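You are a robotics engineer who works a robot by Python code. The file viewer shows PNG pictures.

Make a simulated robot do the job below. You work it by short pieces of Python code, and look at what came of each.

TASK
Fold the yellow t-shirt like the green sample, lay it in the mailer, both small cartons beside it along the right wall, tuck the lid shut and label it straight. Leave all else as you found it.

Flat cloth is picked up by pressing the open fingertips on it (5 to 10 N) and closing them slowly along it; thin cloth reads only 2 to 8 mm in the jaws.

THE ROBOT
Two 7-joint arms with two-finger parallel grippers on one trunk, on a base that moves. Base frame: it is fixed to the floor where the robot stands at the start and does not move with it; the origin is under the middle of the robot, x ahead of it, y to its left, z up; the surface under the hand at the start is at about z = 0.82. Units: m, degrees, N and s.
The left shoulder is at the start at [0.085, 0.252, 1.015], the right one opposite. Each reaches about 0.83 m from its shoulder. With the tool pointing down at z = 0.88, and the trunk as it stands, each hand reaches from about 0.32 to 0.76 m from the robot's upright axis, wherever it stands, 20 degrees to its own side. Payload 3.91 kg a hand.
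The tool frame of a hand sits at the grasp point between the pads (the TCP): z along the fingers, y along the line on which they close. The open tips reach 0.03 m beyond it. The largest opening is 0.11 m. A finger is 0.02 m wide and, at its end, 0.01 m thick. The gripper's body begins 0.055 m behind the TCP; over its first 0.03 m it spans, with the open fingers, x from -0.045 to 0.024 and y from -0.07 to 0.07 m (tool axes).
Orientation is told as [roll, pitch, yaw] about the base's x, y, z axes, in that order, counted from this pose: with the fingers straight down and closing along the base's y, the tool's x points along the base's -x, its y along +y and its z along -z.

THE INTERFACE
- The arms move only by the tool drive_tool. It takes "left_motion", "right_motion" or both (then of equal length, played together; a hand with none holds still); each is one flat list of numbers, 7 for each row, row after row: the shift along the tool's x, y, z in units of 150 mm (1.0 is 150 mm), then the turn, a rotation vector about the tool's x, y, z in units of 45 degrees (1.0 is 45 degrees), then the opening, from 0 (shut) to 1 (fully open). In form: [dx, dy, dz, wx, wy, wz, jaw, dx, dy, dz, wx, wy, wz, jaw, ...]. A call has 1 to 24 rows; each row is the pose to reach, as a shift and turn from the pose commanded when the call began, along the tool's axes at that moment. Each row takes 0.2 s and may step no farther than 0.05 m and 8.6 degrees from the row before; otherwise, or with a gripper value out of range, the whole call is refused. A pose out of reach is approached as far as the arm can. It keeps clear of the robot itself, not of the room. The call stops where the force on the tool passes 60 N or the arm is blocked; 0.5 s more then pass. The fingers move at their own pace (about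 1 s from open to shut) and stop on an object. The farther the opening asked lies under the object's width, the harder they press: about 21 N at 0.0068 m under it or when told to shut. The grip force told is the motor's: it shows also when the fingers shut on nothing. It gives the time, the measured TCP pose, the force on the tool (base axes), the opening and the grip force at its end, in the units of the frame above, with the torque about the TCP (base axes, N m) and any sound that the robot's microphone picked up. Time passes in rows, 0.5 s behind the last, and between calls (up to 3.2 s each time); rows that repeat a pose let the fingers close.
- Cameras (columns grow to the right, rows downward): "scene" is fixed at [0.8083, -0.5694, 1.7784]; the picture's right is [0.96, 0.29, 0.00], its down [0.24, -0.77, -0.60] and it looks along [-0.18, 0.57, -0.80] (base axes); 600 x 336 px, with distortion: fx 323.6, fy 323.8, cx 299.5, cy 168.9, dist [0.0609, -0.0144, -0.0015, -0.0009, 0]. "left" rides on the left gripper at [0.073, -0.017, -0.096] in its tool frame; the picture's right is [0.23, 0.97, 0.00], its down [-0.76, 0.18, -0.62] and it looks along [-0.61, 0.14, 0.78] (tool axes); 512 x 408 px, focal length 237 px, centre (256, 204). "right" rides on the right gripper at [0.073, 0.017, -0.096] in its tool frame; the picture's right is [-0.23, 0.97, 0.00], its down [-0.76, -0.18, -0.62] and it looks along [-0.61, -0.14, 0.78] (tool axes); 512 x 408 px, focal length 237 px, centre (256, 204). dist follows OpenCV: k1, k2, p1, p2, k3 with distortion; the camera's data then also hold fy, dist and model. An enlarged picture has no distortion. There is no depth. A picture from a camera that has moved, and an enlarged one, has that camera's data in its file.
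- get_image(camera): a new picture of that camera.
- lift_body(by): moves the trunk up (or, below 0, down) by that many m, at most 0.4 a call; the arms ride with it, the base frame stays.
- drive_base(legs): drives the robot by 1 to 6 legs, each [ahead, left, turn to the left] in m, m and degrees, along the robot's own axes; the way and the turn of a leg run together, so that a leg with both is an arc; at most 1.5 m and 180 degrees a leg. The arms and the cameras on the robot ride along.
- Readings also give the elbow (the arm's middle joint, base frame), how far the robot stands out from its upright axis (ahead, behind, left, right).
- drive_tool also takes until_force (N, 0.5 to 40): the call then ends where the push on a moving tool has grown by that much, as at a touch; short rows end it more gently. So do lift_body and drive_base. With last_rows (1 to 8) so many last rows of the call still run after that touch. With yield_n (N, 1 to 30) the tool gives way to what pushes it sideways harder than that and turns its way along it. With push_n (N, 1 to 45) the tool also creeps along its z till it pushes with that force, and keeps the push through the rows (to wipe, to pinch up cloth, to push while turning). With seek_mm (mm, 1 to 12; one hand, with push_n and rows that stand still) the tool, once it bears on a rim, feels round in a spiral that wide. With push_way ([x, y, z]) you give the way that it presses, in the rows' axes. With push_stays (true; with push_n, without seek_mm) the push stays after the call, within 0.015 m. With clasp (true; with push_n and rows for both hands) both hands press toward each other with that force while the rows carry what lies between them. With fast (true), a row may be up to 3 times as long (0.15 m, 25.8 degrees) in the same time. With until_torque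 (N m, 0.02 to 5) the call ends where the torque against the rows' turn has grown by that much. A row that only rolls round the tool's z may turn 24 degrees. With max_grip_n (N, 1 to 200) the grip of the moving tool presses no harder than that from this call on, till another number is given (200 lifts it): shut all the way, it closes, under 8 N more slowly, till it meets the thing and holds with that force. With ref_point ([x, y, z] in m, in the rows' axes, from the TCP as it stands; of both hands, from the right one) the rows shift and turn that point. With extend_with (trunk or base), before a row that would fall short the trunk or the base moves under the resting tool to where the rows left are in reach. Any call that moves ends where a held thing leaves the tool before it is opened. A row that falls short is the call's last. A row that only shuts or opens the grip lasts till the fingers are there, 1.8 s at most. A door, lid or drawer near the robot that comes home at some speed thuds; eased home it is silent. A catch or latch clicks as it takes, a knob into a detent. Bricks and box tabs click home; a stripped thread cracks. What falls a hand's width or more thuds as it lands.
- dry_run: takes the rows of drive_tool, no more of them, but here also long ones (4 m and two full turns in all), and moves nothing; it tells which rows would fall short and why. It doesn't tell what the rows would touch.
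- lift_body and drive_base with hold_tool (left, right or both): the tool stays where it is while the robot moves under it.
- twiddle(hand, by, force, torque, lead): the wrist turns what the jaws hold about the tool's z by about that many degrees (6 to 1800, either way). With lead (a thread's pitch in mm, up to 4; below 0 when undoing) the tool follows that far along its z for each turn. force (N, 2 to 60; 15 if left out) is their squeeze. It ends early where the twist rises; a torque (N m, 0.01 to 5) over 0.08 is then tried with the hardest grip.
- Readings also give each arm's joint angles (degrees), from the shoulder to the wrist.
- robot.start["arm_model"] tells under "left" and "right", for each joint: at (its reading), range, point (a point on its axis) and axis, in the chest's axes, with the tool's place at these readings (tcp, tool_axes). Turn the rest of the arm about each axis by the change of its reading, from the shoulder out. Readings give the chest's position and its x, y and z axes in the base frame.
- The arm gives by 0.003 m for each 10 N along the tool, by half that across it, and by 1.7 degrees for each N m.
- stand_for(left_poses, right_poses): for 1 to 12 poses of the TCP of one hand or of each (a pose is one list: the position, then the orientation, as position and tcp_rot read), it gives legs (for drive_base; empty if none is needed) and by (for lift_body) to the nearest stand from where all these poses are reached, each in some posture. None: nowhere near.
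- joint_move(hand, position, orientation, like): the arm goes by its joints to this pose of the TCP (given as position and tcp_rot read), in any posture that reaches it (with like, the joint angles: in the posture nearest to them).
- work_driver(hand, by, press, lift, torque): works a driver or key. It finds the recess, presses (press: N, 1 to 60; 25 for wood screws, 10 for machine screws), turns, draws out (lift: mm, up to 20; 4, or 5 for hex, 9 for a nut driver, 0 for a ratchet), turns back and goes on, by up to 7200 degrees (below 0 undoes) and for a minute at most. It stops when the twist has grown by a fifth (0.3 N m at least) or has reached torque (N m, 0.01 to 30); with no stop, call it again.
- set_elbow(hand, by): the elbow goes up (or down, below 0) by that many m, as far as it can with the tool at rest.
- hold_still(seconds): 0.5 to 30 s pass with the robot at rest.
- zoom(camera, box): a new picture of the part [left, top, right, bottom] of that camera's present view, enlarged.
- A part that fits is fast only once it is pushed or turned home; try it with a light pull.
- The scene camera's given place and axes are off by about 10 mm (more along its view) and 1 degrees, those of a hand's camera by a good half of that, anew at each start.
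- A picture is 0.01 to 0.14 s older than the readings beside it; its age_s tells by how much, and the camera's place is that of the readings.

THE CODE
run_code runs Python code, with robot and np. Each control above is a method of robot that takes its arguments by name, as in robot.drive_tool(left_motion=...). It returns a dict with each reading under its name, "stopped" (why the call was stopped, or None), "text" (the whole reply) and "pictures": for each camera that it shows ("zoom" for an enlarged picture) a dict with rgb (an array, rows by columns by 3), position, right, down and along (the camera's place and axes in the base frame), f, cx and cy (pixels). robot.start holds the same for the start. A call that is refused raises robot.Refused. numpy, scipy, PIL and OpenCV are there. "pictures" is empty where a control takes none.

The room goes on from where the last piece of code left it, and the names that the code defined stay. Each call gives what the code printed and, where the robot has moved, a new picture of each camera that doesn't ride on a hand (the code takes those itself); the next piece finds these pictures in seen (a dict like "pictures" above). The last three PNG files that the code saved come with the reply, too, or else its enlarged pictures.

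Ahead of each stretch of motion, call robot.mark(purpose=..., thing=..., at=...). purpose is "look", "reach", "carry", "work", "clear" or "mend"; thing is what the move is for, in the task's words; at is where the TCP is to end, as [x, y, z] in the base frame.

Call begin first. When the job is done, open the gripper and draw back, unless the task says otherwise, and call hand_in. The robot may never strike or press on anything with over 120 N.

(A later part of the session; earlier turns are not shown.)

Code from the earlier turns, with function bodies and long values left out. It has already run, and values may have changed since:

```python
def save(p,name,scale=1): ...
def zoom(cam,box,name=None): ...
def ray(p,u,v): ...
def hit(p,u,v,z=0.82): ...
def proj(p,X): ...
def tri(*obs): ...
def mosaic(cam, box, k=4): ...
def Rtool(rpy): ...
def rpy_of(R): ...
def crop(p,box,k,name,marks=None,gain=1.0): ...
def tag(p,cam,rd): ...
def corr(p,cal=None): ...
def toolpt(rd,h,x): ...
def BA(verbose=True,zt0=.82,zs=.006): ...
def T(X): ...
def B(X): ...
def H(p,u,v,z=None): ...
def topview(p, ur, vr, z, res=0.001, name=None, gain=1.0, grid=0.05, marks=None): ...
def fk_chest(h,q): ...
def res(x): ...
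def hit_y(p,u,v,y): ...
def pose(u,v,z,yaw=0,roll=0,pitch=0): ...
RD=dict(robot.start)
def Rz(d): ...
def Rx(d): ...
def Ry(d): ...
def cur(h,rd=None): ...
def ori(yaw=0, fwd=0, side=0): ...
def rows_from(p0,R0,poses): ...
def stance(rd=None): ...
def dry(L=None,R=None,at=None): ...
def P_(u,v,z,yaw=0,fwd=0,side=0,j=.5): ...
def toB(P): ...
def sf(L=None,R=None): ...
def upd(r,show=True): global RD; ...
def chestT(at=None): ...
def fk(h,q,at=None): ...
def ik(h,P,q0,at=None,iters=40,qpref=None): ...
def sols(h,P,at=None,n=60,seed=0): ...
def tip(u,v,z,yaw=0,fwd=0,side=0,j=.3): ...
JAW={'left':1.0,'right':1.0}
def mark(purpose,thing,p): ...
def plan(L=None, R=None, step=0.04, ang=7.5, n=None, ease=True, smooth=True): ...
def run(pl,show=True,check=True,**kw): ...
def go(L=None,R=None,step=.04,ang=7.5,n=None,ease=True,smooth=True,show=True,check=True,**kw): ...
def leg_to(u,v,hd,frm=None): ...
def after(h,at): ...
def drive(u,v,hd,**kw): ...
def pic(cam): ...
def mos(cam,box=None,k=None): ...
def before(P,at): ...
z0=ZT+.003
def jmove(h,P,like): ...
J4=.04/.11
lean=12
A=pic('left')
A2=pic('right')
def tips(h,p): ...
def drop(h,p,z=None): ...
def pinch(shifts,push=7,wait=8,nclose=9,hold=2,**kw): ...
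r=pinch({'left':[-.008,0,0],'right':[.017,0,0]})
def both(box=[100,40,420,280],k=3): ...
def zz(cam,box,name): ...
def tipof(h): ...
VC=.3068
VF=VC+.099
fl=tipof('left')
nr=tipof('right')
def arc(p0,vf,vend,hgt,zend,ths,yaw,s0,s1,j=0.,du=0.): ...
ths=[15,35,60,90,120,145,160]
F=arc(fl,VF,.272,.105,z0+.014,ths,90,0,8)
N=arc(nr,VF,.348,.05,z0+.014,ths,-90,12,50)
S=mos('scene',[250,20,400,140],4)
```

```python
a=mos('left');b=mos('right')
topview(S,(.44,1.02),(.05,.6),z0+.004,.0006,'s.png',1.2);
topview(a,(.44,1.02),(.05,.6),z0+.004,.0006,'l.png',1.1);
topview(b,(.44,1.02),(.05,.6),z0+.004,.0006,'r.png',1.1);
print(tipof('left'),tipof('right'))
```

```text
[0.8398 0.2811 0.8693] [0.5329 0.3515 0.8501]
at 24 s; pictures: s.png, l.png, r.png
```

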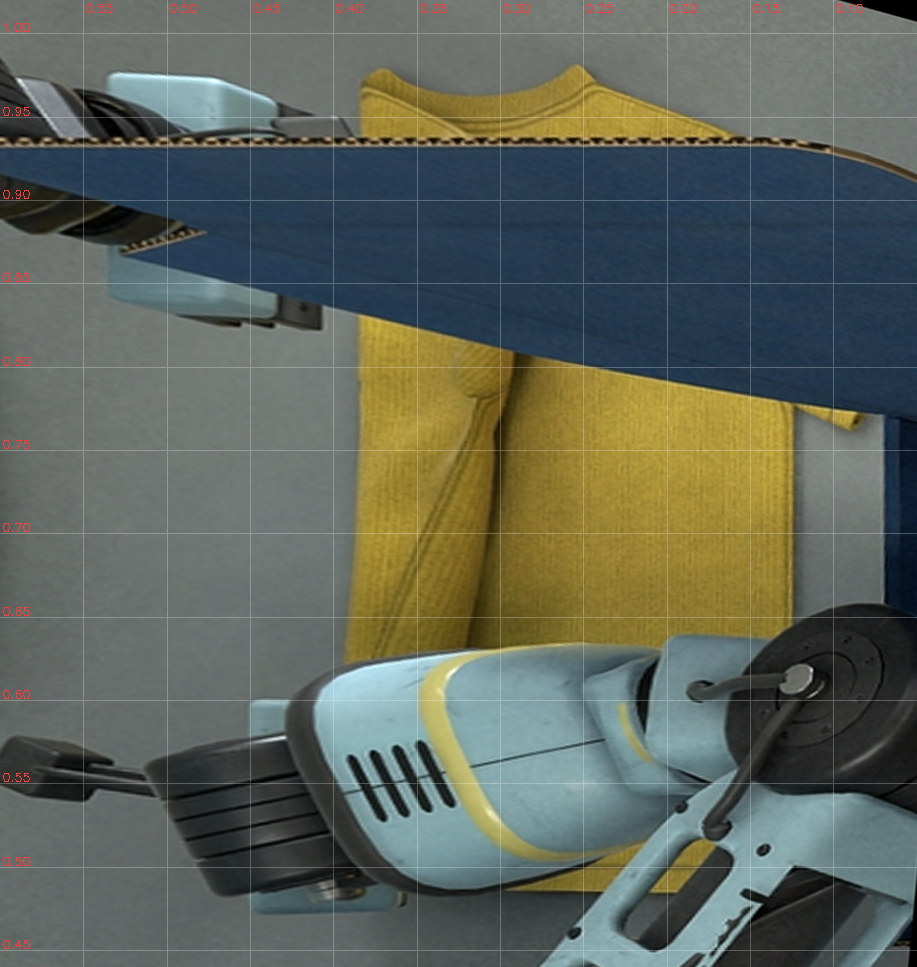

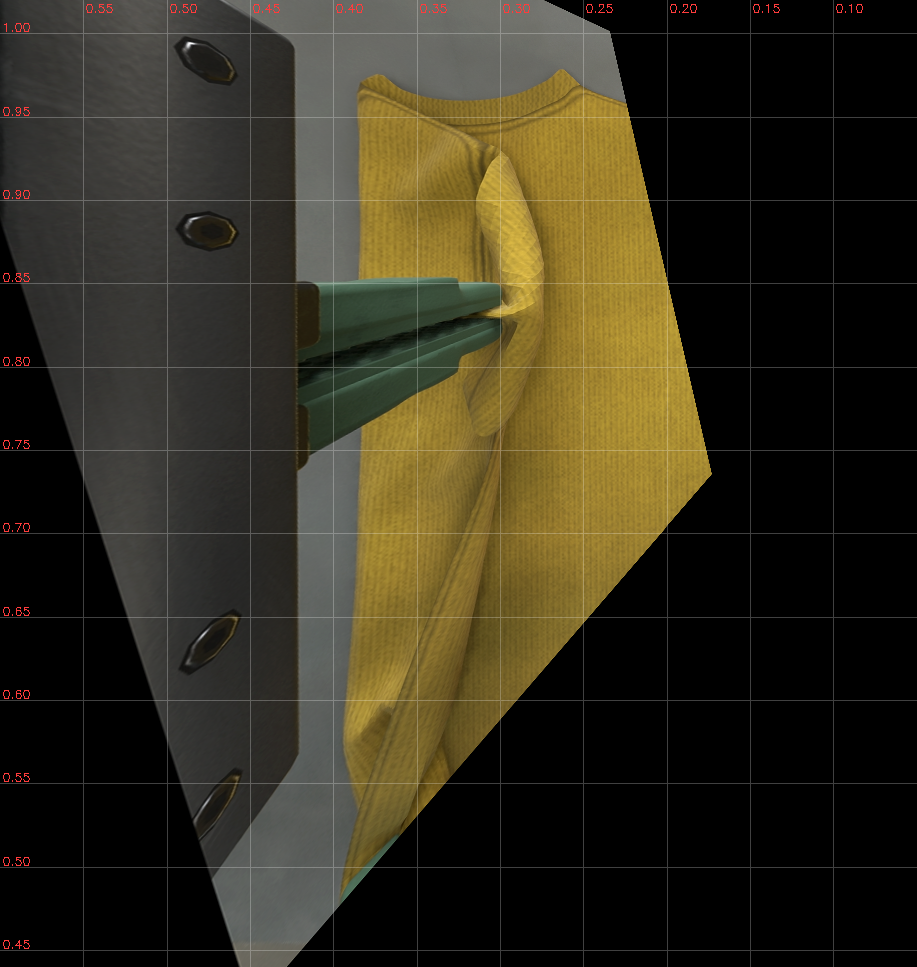

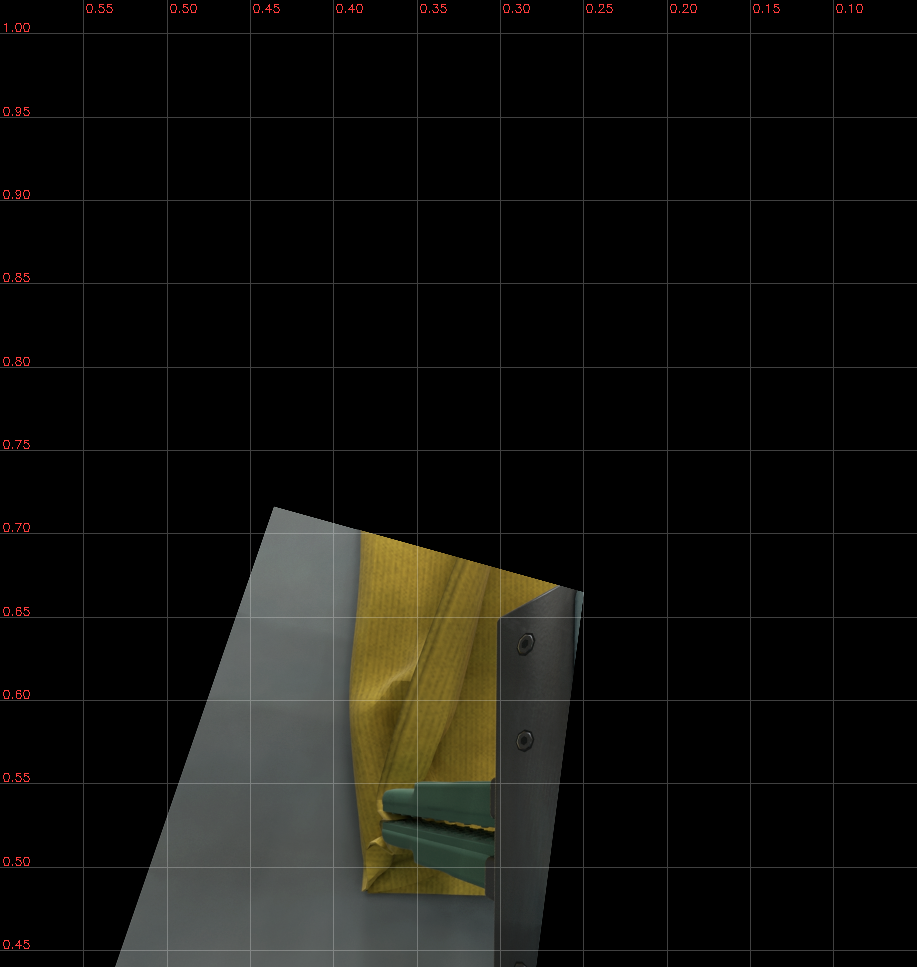

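```python
F=[tip(.842,.335,z0+.095,90,0,4,0),tip(.845,.395,z0+.13,90,0,0,0),tip(.847,.45,z0+.098,90,0,0,0)]
N=[tip(.532,.375,z0+.055,-90,0,40,0),tip(.531,.405,z0+.06,-90,0,33,0),tip(.53,.44,z0+.04,-90,0,28,0)]
mark('mend','yellow t-shirt, left fold lies too far in',F[-1][0])
go(F,N,step=.028,ang=5,show=False)
S=mos('scene',[250,20,400,140],4);topview(S,(.44,1.02),(.05,.6),z0+.002,.0006,'s.png',1.2)
save(pic('left'),'l.png',2);save(pic('right'),'r.png',2)
```

```text
at 26 s; pictures: scene, s.png, l.png, r.png
```

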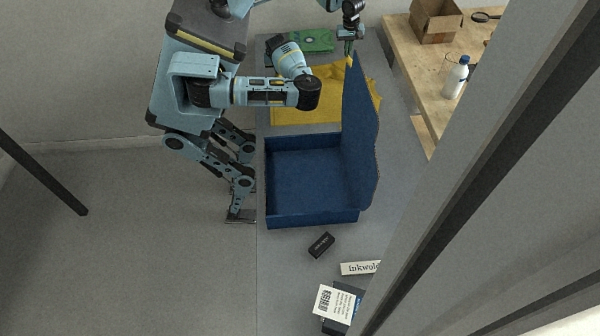

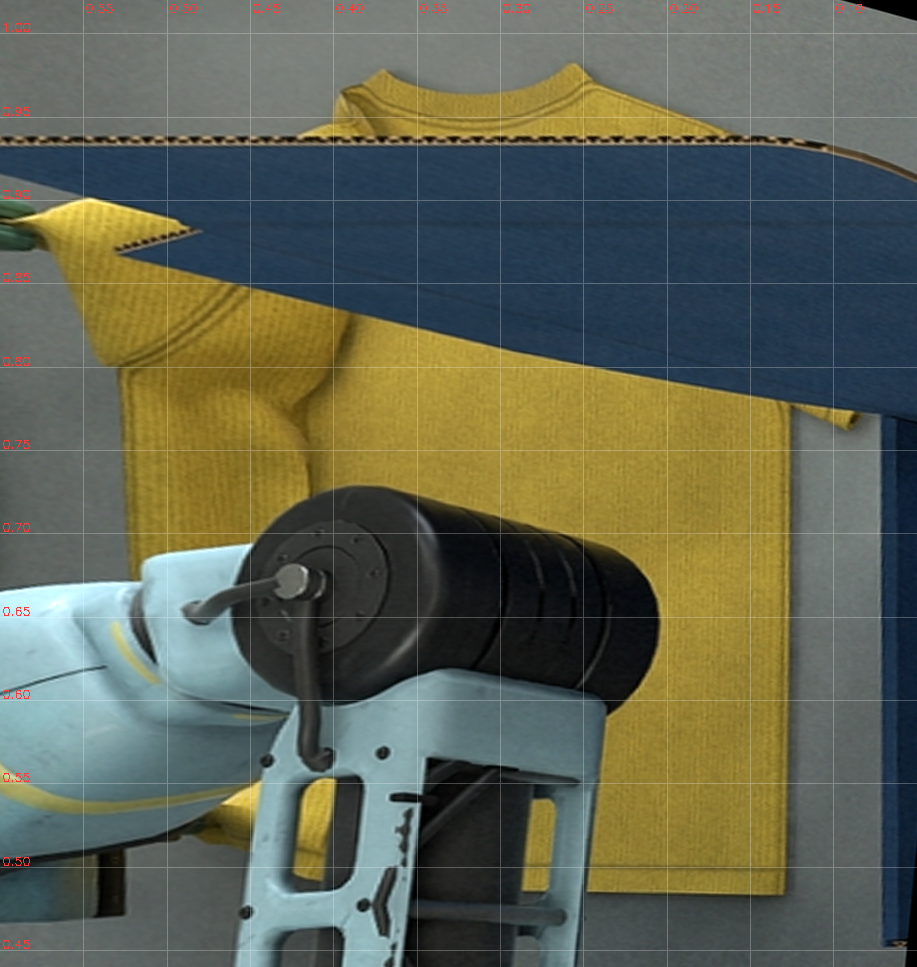

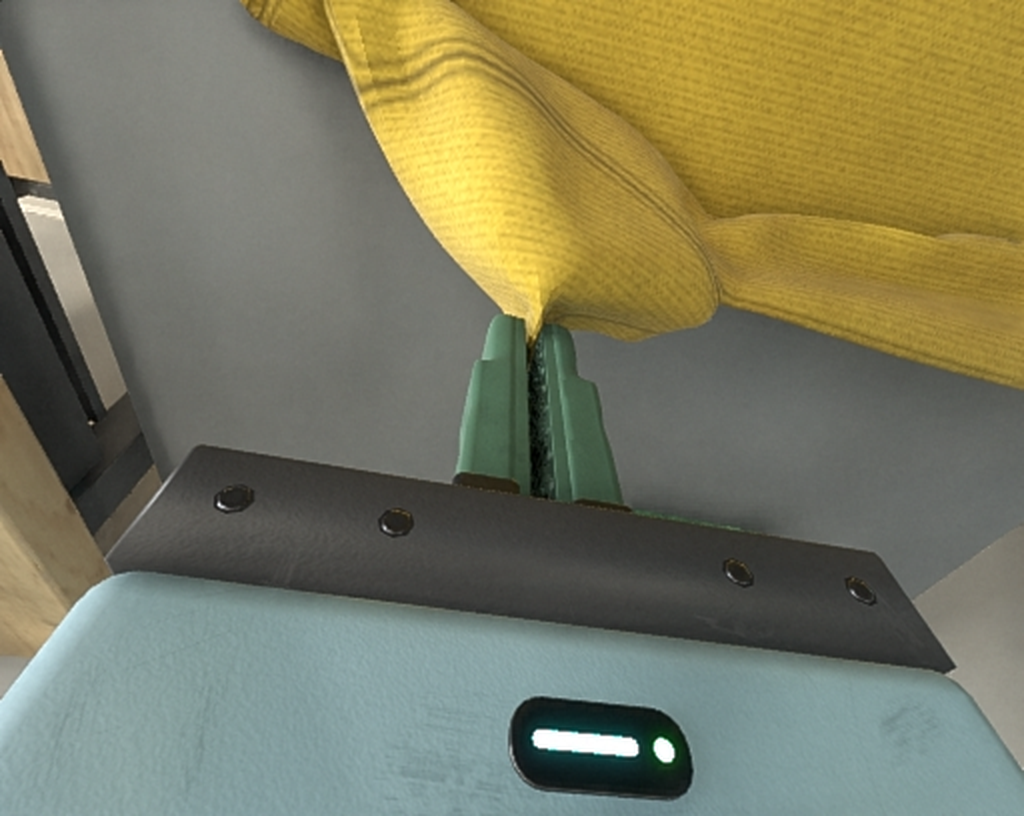

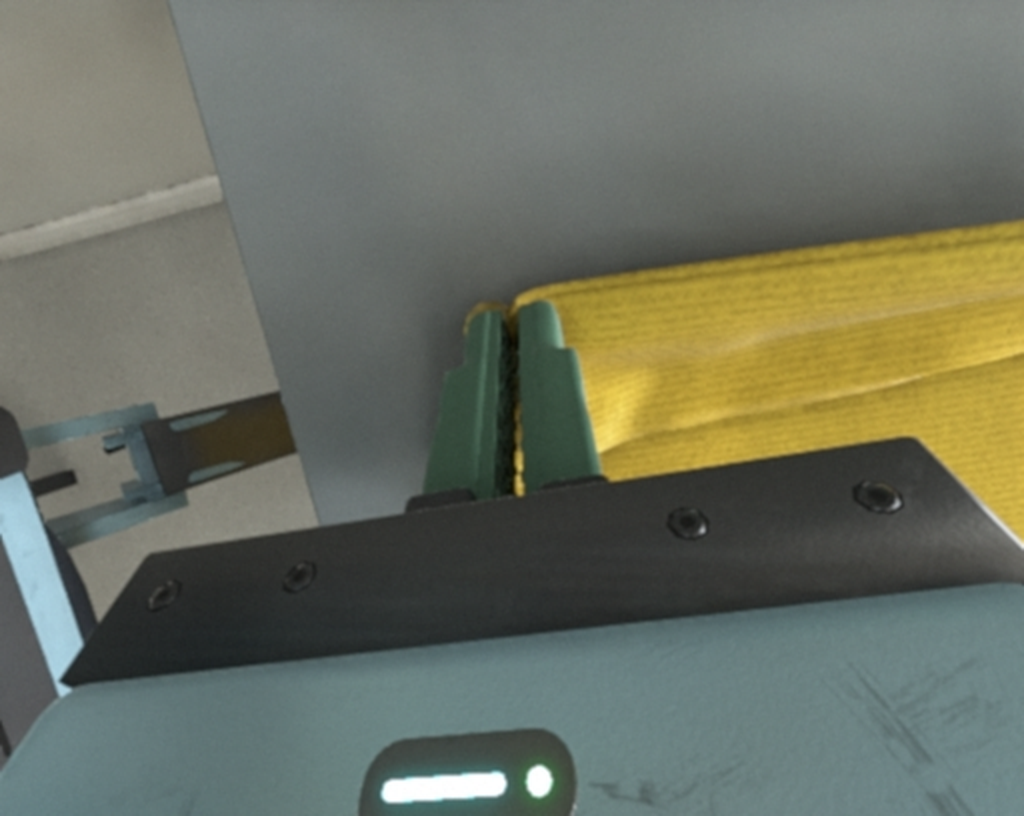

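```python
F=[tip(.849,.412,z0+.126,90,0,2,0),tip(.85,.37,z0+.098,90,0,5,0),tip(.85,.325,z0+.053,90,0,9,0),tip(.85,.285,z0+.015,90,0,12,0)]
N=[tip(.528,.414,z0+.056,-90,0,35,0),tip(.527,.395,z0+.043,-90,0,42,0),tip(.527,.379,z0+.027,-90,0,49,0),tip(.527,.364,z0+.014,-90,0,55,0)]
mark('work','yellow t-shirt, fold left side',F[-1][0])
go(F,N,step=.025,ang=5)
S=mos('scene',[250,20,400,140],4);topview(S,(.44,1.02),(.05,.6),z0+.002,.0006,'s.png',1.2)
save(pic('left'),'l.png',2);save(pic('right'),'r.png',2)
```

```text
t 28.6 stopped: None
left T [0.8498 0.2789 0.8661] z [ 0.    0.21 -0.98] y [-1. -0. -0.] F [-0.7  0.3  0.3] w 0.0038 g 21.3 q [119.9, -5.9, -107.1, 44.7, 95.6, -88.0, 143.1] elb [0.64  0.46  1.106]
right T [0.5273 0.34   0.8526] z [ 0.    0.82 -0.57] y [ 1. -0. -0.] F [ 0.5 -0.   0.8] w 0.0038 g 21.1 q [93.2, 30.9, -97.0, 131.9, -133.5, 36.3, 16.6] elb [ 0.552 -0.123  0.975]
stance [ 0.233  0.292 -2.992] chest [0.286 0.288 1.12 ] pitch 29.0 travel [-0.374, 0.14]
   left joints allow a turn about the tool's z of : [310.0, -30.0]
   right joints allow a turn about the tool's z of : [210.0, -230.0]
at 29 s; pictures: scene, s.png, l.png, r.png
```

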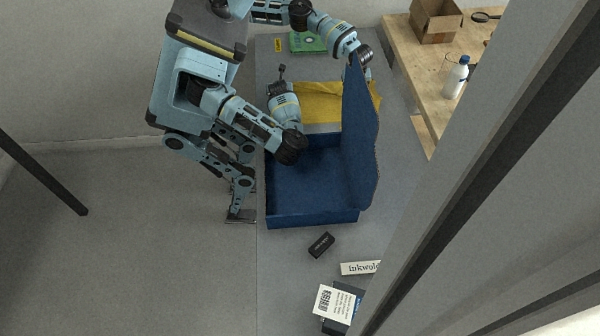

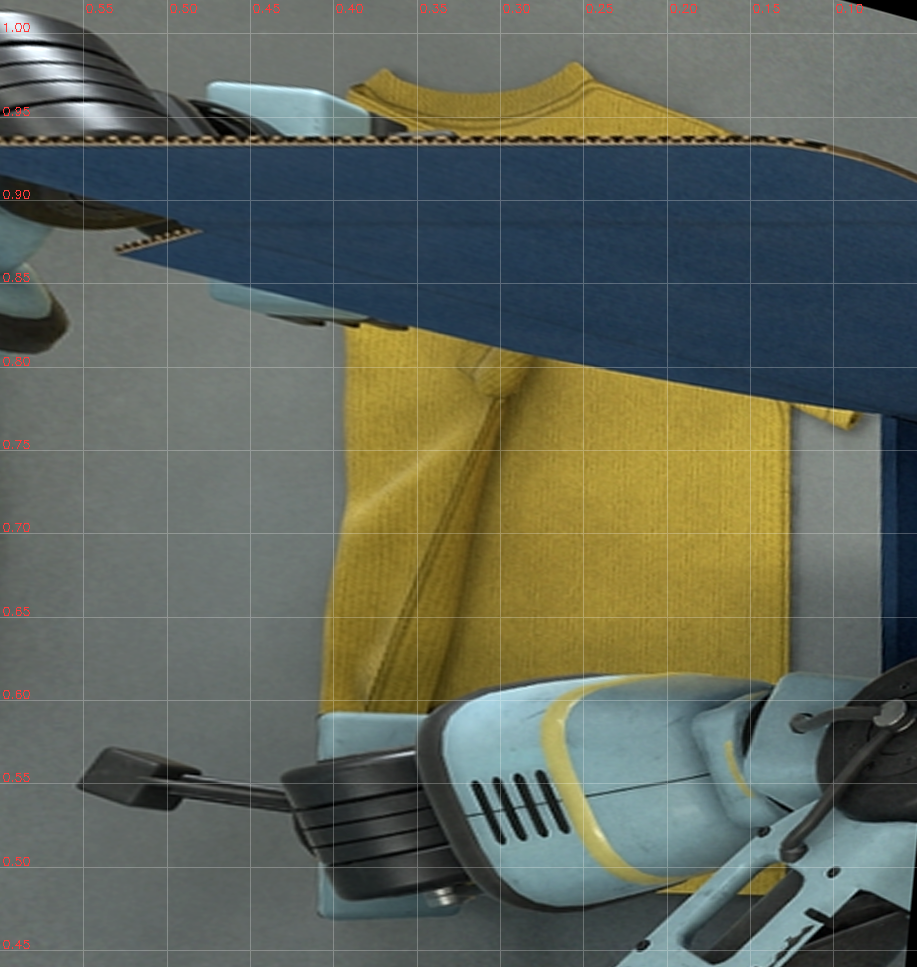

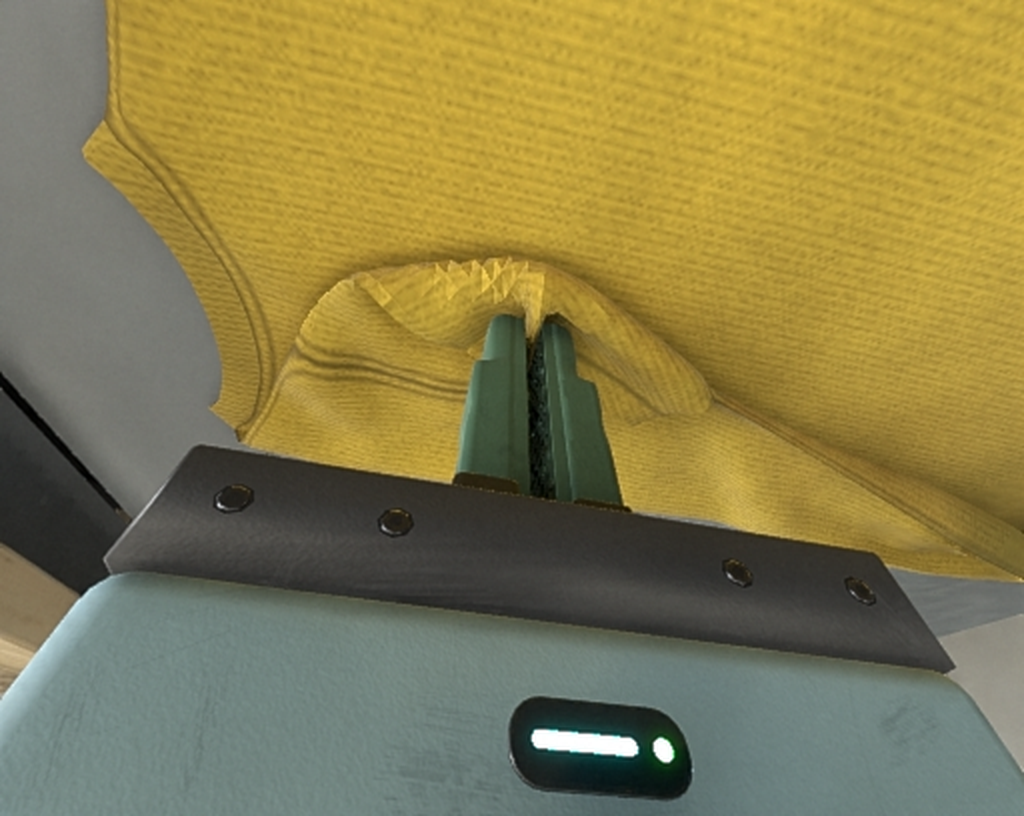

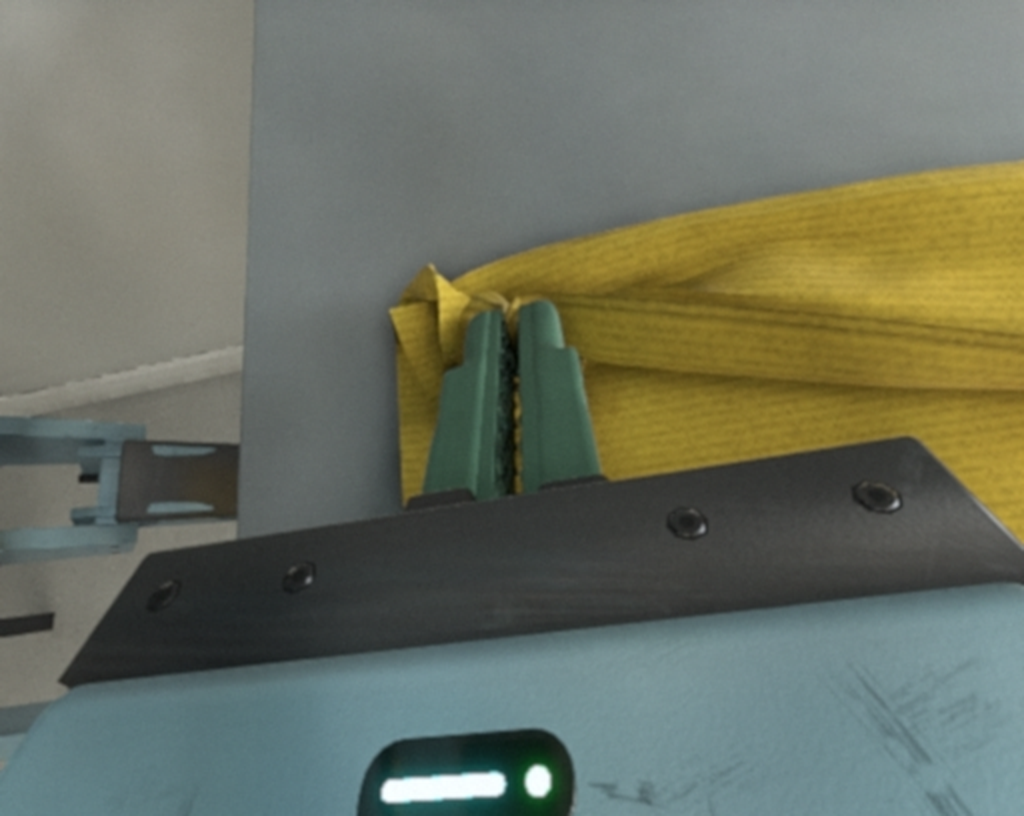

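```python
topview(mos('left'),(.44,1.02),(.05,.6),z0+.004,.0006,'a.png',1.1);
F=[tip(.849,.283,z0+.015,90,0,12,.16),tip(.847,.277,z0+.02,90,0,12,.3),tip(.845,.255,z0+.05,90,0,8,J4),tip(.84,.25,z0+.11,90,0,0,J4)]
N=[tip(.527,.362,z0+.014,-90,0,55,.16),tip(.525,.355,z0+.018,-90,0,55,.3),tip(.525,.325,z0+.05,-90,0,44,J4),tip(.53,.29,z0+.10,-90,0,25,J4)]
mark('clear','yellow t-shirt',F[-1][0])
go(F,N,step=.025,ang=6)
S=mos('scene',[250,20,400,140],4);topview(S,(.44,1.02),(.05,.6),z0+.002,.0006,'s.png',1.2)
a=mos('left');b=mos('right')
topview(a,(.44,1.02),(.05,.6),z0+.004,.0006,'l.png',1.1);
topview(b,(.44,1.02),(.05,.6),z0+.004,.0006,'r.png',1.1);
```

```text
t 30.5 stopped: None
left T [0.8413 0.2501 0.9618] z [ 0. -0. -1.] y [-1.  0. -0.] F [-0.   0.2 -0.6] w 0.0394 g 0.1 q [127.4, -1.2, -99.3, 52.1, 102.6, -87.8, 145.0] elb [0.642 0.486 1.157]
right T [0.53   0.2769 0.9479] z [-0.    0.42 -0.91] y [1. 0. 0.] F [ 0.1 -0.4 -0.1] w 0.0397 g 0.0 q [122.7, 27.2, -91.5, 137.4, -95.5, 63.9, 19.0] elb [ 0.593 -0.106  1.132]
stance [ 0.233  0.292 -2.992] chest [0.285 0.288 1.122] pitch 28.9 travel [-0.374, 0.14]
   left joints allow a turn about the tool's z of : [310.0, -30.0]
   right joints allow a turn about the tool's z of : [150.0, -190.0]
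at 30 s; pictures: scene, s.png, l.png, r.png
```

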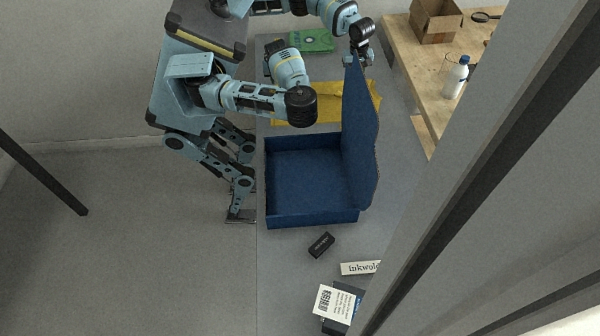

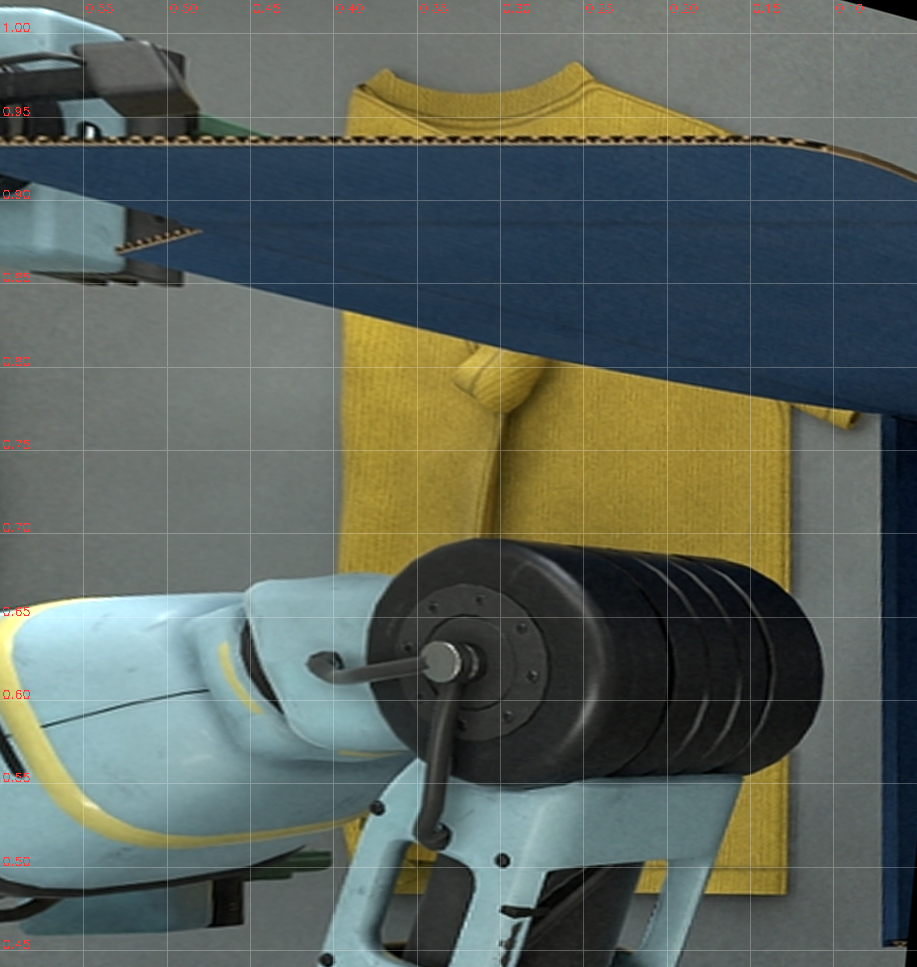

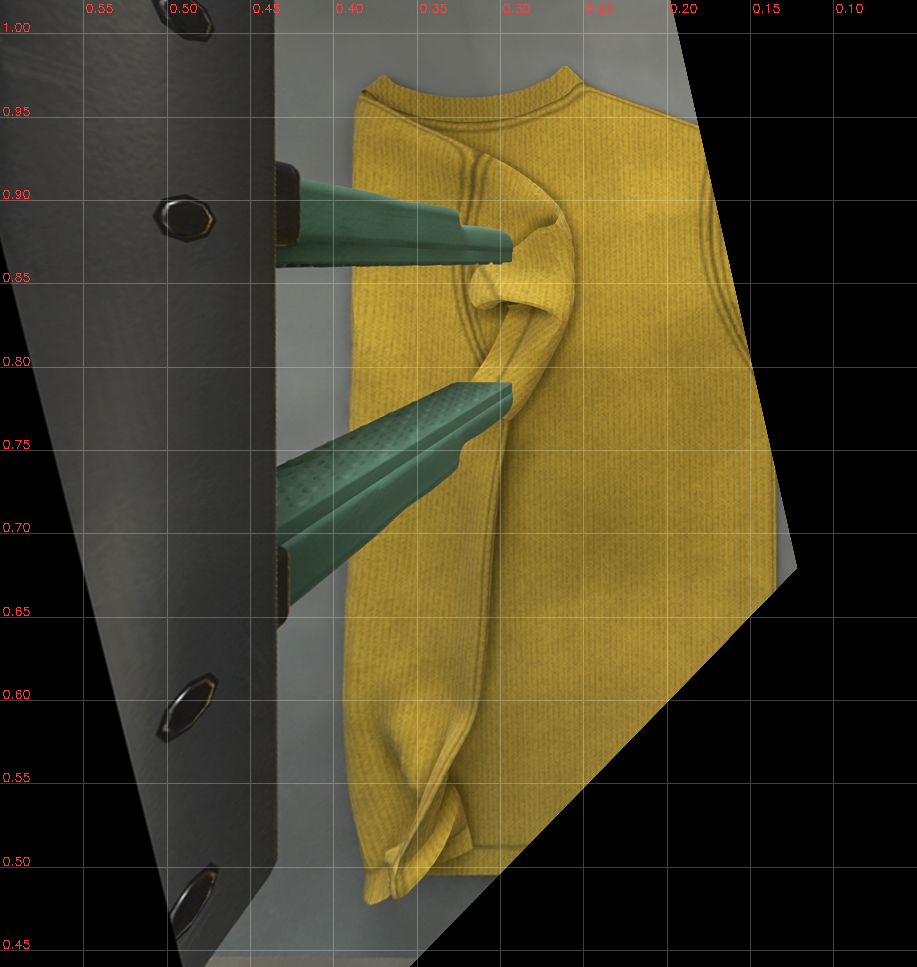

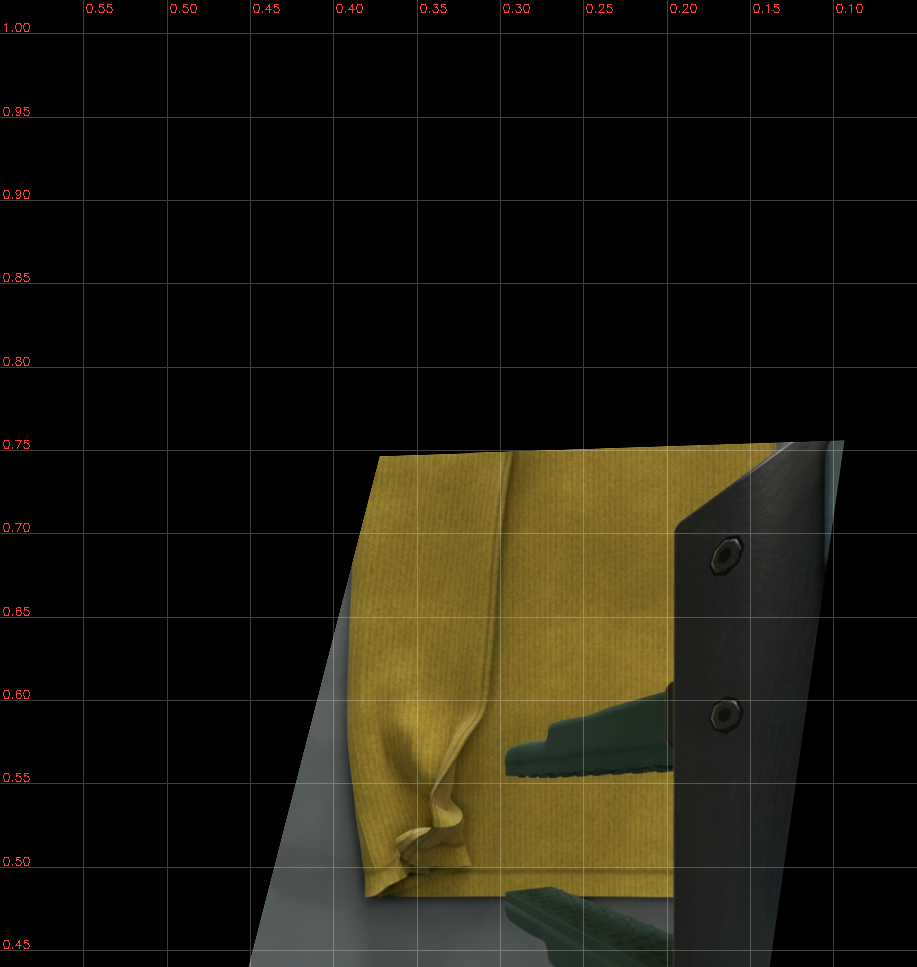

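```python
J3=.028/.11
def rightfold(bk):
    F=[tip(.85,.12,z0+.07,90,0,-25,J3),tip(.852,.058,z0+.012,90,0,-30,J3),tip(.852,.058,z0-.004,90,0,-30,J3),tip(.852,.12,z0+.06,90,0,-33,0),tip(.852,.2,z0+.09,90,0,-38,0),tip(.852,.32,z0+.015,90,0,-48,0)]
    N=[tip(.53,.18,z0+.06,-30,bk,8,J3),tip(.503,.147,z0+.012,0,bk,0,J3),tip(.503,.147,z0-.004,0,bk,0,J3),tip(.503,.175,z0+.022,0,bk,-6,0),tip(.503,.2,z0+.03,0,bk,-14,0),tip(.503,.24,z0+.012,0,bk,-30,0)]
    return F,N
for at in[(.285,.29,-6),(.27,.27,-8),(.26,.25,-8),(.26,.27,-12)]:
  for bk in(0,-12):
    F,N=rightfold(bk);print(at,bk,dry(F,N,at)['text'][:400])
  q=RD['left_joint angles']
  for P in F[:2]+F[-1:]:
    q,e,pts=ik('left',P,q,at);print('    ',round(e,3),q.round(0),pts[3].round(2),pts[5].round(2))
```

```text
(0.285, 0.29, -6) 0 right hand would fall short: row 1, 2, 3, 4 (row 1: joint 4 at its end (1 is at the shoulder); short by 0.031 m and 18.0 degrees; another posture of the arm reaches the last pose; with extend_with the robot looks for a place from which the rows are in reach)
(0.285, 0.29, -6) -12 every row is in reach
     0.0 [119.   3. -94.  66. 101. -63. 156.] [0.71 0.49 1.11] [0.85 0.21 1.09]
     0.0 [111.  -7. -94.  51. 100. -56. 149.] [0.69 0.43 1.06] [0.85 0.17 1.02]
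     0.0 [100.  43. -84.  91. 113. -47. 127.] [0.65 0.71 1.03] [0.85 0.48 0.98]
(0.27, 0.27, -8) 0 right hand would fall short: row 2, 3 (row 2: joint 4 at its end (1 is at the shoulder); short by 0.024 m and 12.0 degrees; another posture of the arm reaches the last pose; with extend_with the robot looks for a place from which the rows are in reach)
(0.27, 0.27, -8) -12 every row is in reach
     0.0 [119.   9. -94.  69. 101. -63. 155.] [0.71 0.49 1.11] [0.85 0.21 1.09]
     0.0 [111.  -1. -93.  55. 100. -56. 149.] [0.69 0.43 1.06] [0.85 0.17 1.02]
     0.0 [ 99.  47. -83.  90. 116. -49. 123.] [0.64 0.7  1.03] [0.85 0.48 0.98]
(0.26, 0.25, -8) 0 every row is in reach
(0.26, 0.25, -8) -12 every row is in reach
     0.0 [119.  12. -93.  70. 102. -64. 153.] [0.7  0.48 1.11] [0.85 0.21 1.09]
     0.0 [111.   2. -93.  57. 101. -57. 147.] [0.69 0.43 1.06] [0.85 0.17 1.02]
     0.0 [ 99.  48. -82.  87. 118. -51. 119.] [0.62 0.68 1.03] [0.85 0.48 0.98]
(0.26, 0.27, -12) 0 every row is in reach
(0.26, 0.27, -12) -12 every row is in reach
     0.0 [119.  15. -94.  72. 101. -63. 157.] [0.71 0.49 1.11] [0.85 0.21 1.09]
     0.0 [111.   6. -94.  60. 100. -55. 151.] [0.7  0.44 1.07] [0.85 0.17 1.02]
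     0.0 [ 99.  53. -83.  91. 117. -48. 122.] [0.64 0.7  1.04] [0.85 0.48 0.98]
at 30 s; pictures: scene
```

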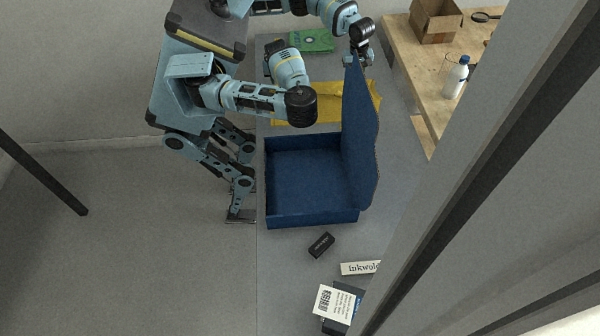

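```python
AT=(.265,.255,-8)
F=[tip(.853,.13,z0+.065,90,0,-18,J3),tip(.853,.063,z0+.015,90,0,-22,J3)]
N=[tip(.535,.185,z0+.07,-35,-5,10,J3),tip(.504,.149,z0+.012,0,-8,0,J3)]
print(dry(F,N,AT)['text'])
mark('reach','yellow t-shirt, right sleeve and hem corner',after('left',AT))
drive(*AT)
mark('reach','yellow t-shirt, right sleeve and hem corner',F[-1][0])
go(F,N)
A=pic('left');A2=pic('right')
crop(A,[100,40,420,280],3,'l.png',drop('left',A));crop(A2,[100,40,420,280],3,'r.png',drop('right',A2))
```

```text
every row is in reach
t 31.8 stopped: None
left T [0.8666 0.1584 0.9609] z [ 0.  0. -1.] y [-1.    0.09  0.  ] F [0.2 0.  0.1] w 0.0394 g 0.0 q [127.5, -1.2, -99.3, 52.2, 102.6, -87.7, 145.1] elb [0.689 0.412 1.156]
right T [0.5587 0.2134 0.9484] z [ 0.04  0.42 -0.91] y [ 1.   -0.08  0.  ] F [0.1 0.1 0.1] w 0.0397 g 0.0 q [122.8, 27.2, -91.4, 137.5, -95.4, 64.0, 19.1] elb [ 0.588 -0.172  1.132]
stance [ 0.267  0.254 -7.892] chest [0.316 0.246 1.121] pitch 28.9 travel [-0.376, 0.138]
t 35.1 stopped: None
left T [0.852  0.0744 0.8642] z [-0.   -0.37 -0.93] y [-1.  0.  0.] F [ 0.1 -0.  -0.4] w 0.0273 g 0.0 q [113.2, -2.6, -94.4, 52.2, 99.1, -64.0, 150.0] elb [0.688 0.404 1.077]
right T [0.5076 0.1493 0.863 ] z [-0.14  0.   -0.99] y [0. 1. 0.] F [0.  0.1 0.3] w 0.0287 g 0.1 q [120.0, 22.0, -104.6, 137.6, -92.0, 77.1, -73.1] elb [ 0.602 -0.146  1.111]
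stance [ 0.267  0.254 -7.892] chest [0.316 0.246 1.122] pitch 28.9 travel [-0.376, 0.138]
   left joints allow a turn about the tool's z of : [320.0, -20.0]
   right joints allow a turn about the tool's z of : [240.0, -100.0]
at 35 s; pictures: scene, l.png, r.png
```

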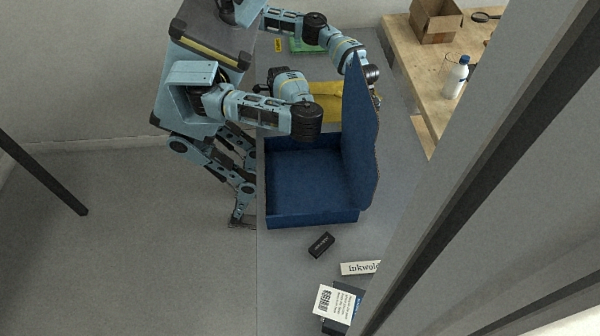

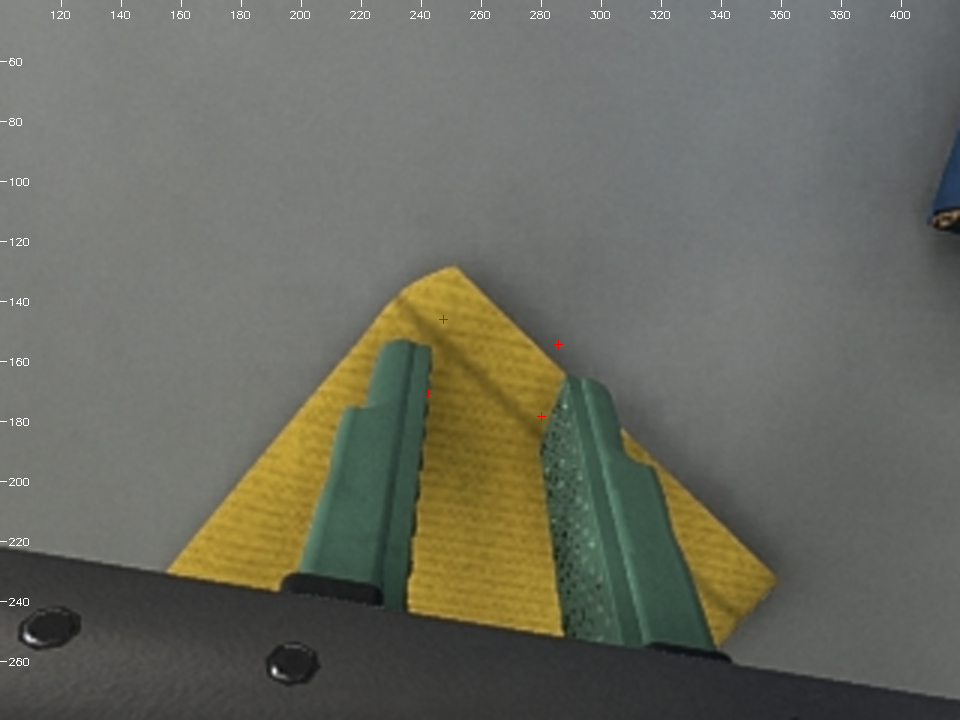

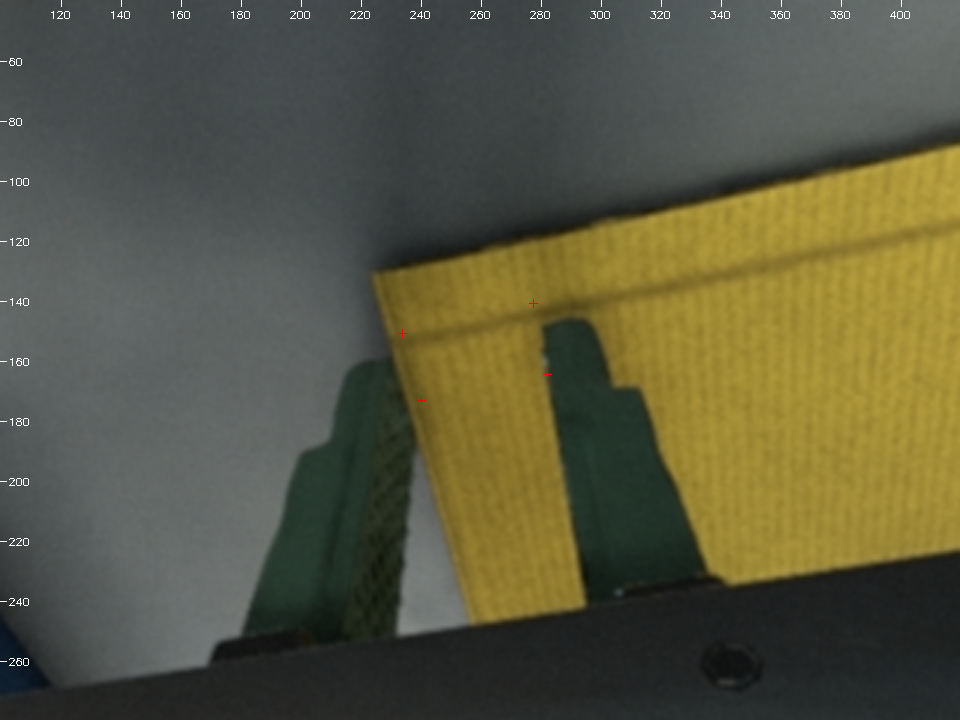

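```python
def pinch(spec,push=7,wait=8,nclose=7,hold=3,**kw):
    pl={}
    for h,(s0,s) in spec.items():
        p,R=cur(h);j=JAW[h];s=np.array(s,float);p=p+np.array(s0,float)
        pl[h]=[(p,R,j)]*wait+[(p+s*(i+1)/nclose,R,j*(1-(i+1)/nclose)) for i in range(nclose)]+[(p+s,R,0.)]*hold
    return run(pl,push_n=push,**kw)
mark('work','yellow t-shirt, pinch right side',cur('left')[0]-[0,0,.013])
r=pinch({'left':([.005,.002,0],[0,0,0]),'right':([0,.003,0],[0,.011,0])},wait=7,nclose=6)
zz('left',[150,70,390,260],'l.png');zz('right',[150,70,390,260],'r.png');print(tipof('left'),tipof('right'))
```

```text
t 38.4 stopped: None
left T [0.8575 0.0695 0.8516] z [ 0.   -0.38 -0.92] y [-1.  0. -0.] F [-1.2  0.9  6.9] w 0.0043 g 2.1 q [111.5, -4.6, -93.8, 47.8, 98.7, -63.5, 147.0] elb [0.684 0.393 1.068]
right T [0.5057 0.1632 0.8515] z [-0.14  0.   -0.99] y [0. 1. 0.] F [-0.3 -1.4  6. ] w 0.0049 g 4.7 q [118.2, 19.0, -105.3, 135.9, -94.2, 76.9, -71.2] elb [ 0.609 -0.13   1.1  ]
stance [ 0.267  0.254 -7.892] chest [0.315 0.247 1.122] pitch 28.8 travel [-0.376, 0.138]
   left_mean force : [-1.5, 0.37, 6.9]
   right_mean force : [0.82, -1.51, 7.38]
   left joints allow a turn about the tool's z of : [320.0, -20.0]
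   right joints allow a turn about the tool's z of : [240.0, -100.0]
[0.8575 0.0581 0.8239] [0.5016 0.1633 0.8218]
at 38 s; pictures: scene, l.png, r.png
```

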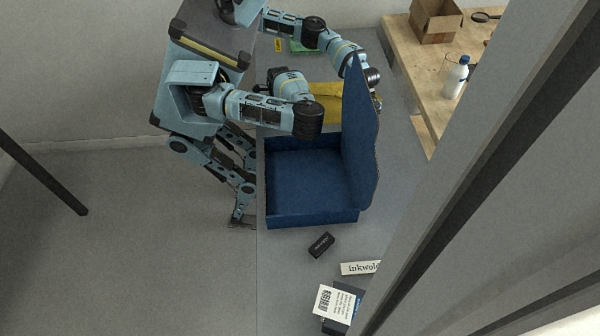

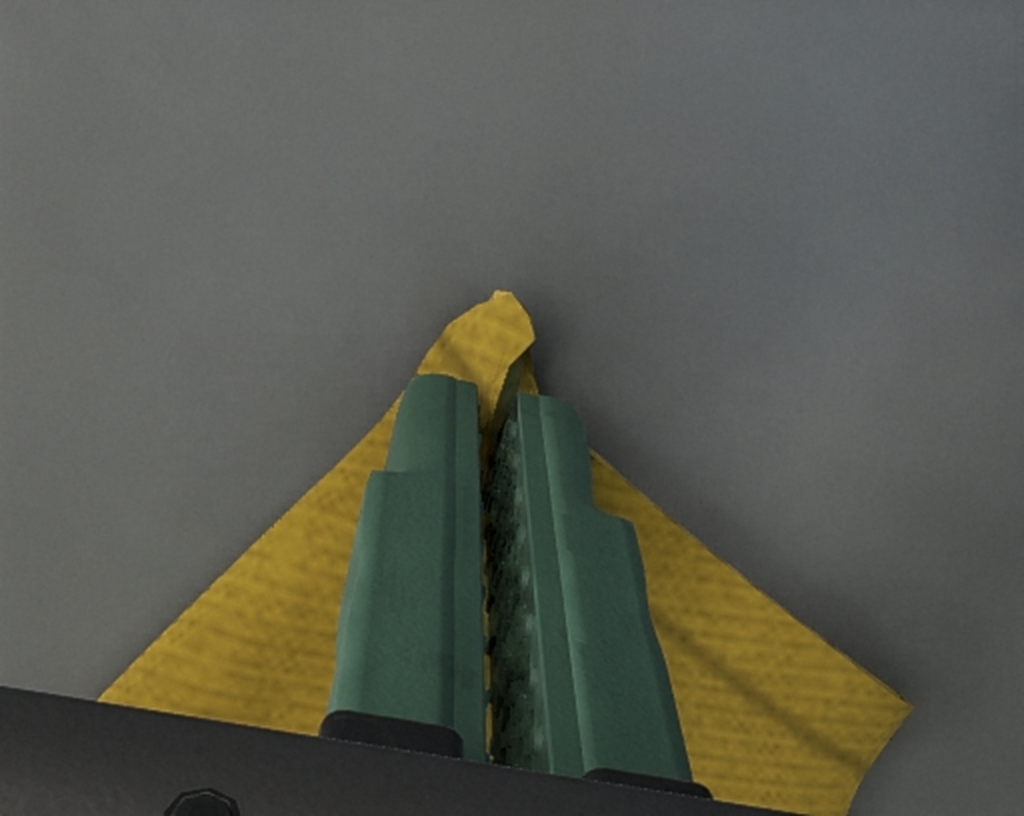

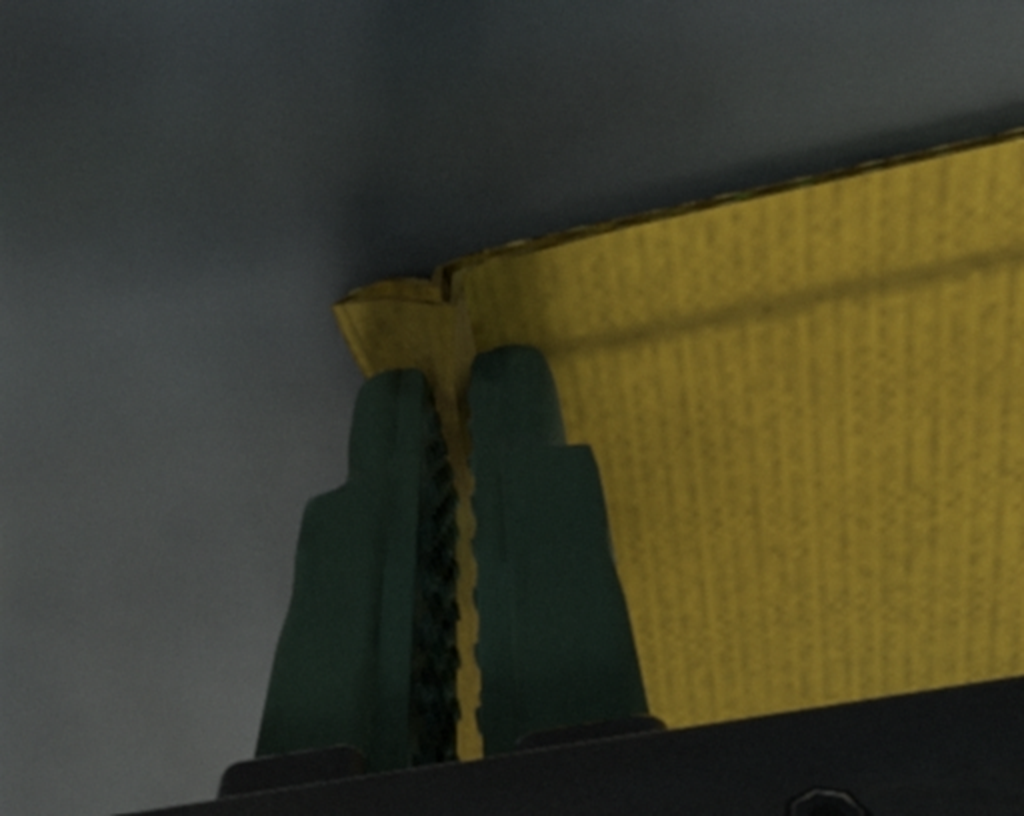

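```python
F=[tip(.857,.085,z0+.035,90,0,-24,0),tip(.857,.135,z0+.07,90,0,-28,0),tip(.857,.195,z0+.09,90,0,-33,0),tip(.857,.25,z0+.058,90,0,-40,0),tip(.857,.30,z0+.018,90,0,-48,0)]
N=[tip(.501,.168,z0+.012,0,-8,-2,0),tip(.501,.182,z0+.025,0,-8,-8,0),tip(.501,.2,z0+.032,0,-8,-15,0),tip(.501,.217,z0+.024,0,-8,-23,0),tip(.501,.232,z0+.013,0,-8,-30,0)]
mark('work','yellow t-shirt, fold right side',F[-1][0])
go(F,N,step=.025,ang=5)
S=mos('scene',[250,20,400,140],4);topview(S,(.44,1.02),(.05,.6),z0+.002,.0006,'s.png',1.2)
a=mos('left');b=mos('right')
topview(a,(.44,1.02),(.05,.6),z0+.004,.0006,'l.png',1.1);
topview(b,(.44,1.02),(.05,.6),z0+.004,.0006,'r.png',1.3);
```

```text
t 41.8 stopped: None
left T [0.8566 0.3224 0.8581] z [ 0.   -0.74 -0.67] y [-1. -0.  0.] F [-0.6 -1.   2.6] w 0.0029 g 20.9 q [97.4, 45.4, -79.4, 87.1, 113.9, -51.4, 123.5] elb [0.634 0.675 1.023]
right T [0.5053 0.2461 0.8577] z [-0.14 -0.5  -0.86] y [-0.    0.87 -0.5 ] F [0.2 0.  0.7] w 0.0046 g 3.9 q [121.0, -14.7, -107.0, 107.6, -73.9, 97.0, -65.2] elb [0.626 0.062 1.114]
stance [ 0.267  0.254 -7.892] chest [0.316 0.246 1.121] pitch 28.9 travel [-0.376, 0.138]
   left joints allow a turn about the tool's z of : [300.0, -50.0]
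   right joints allow a turn about the tool's z of : [0.0, -110.0]
at 42 s; pictures: scene, s.png, l.png, r.png
```

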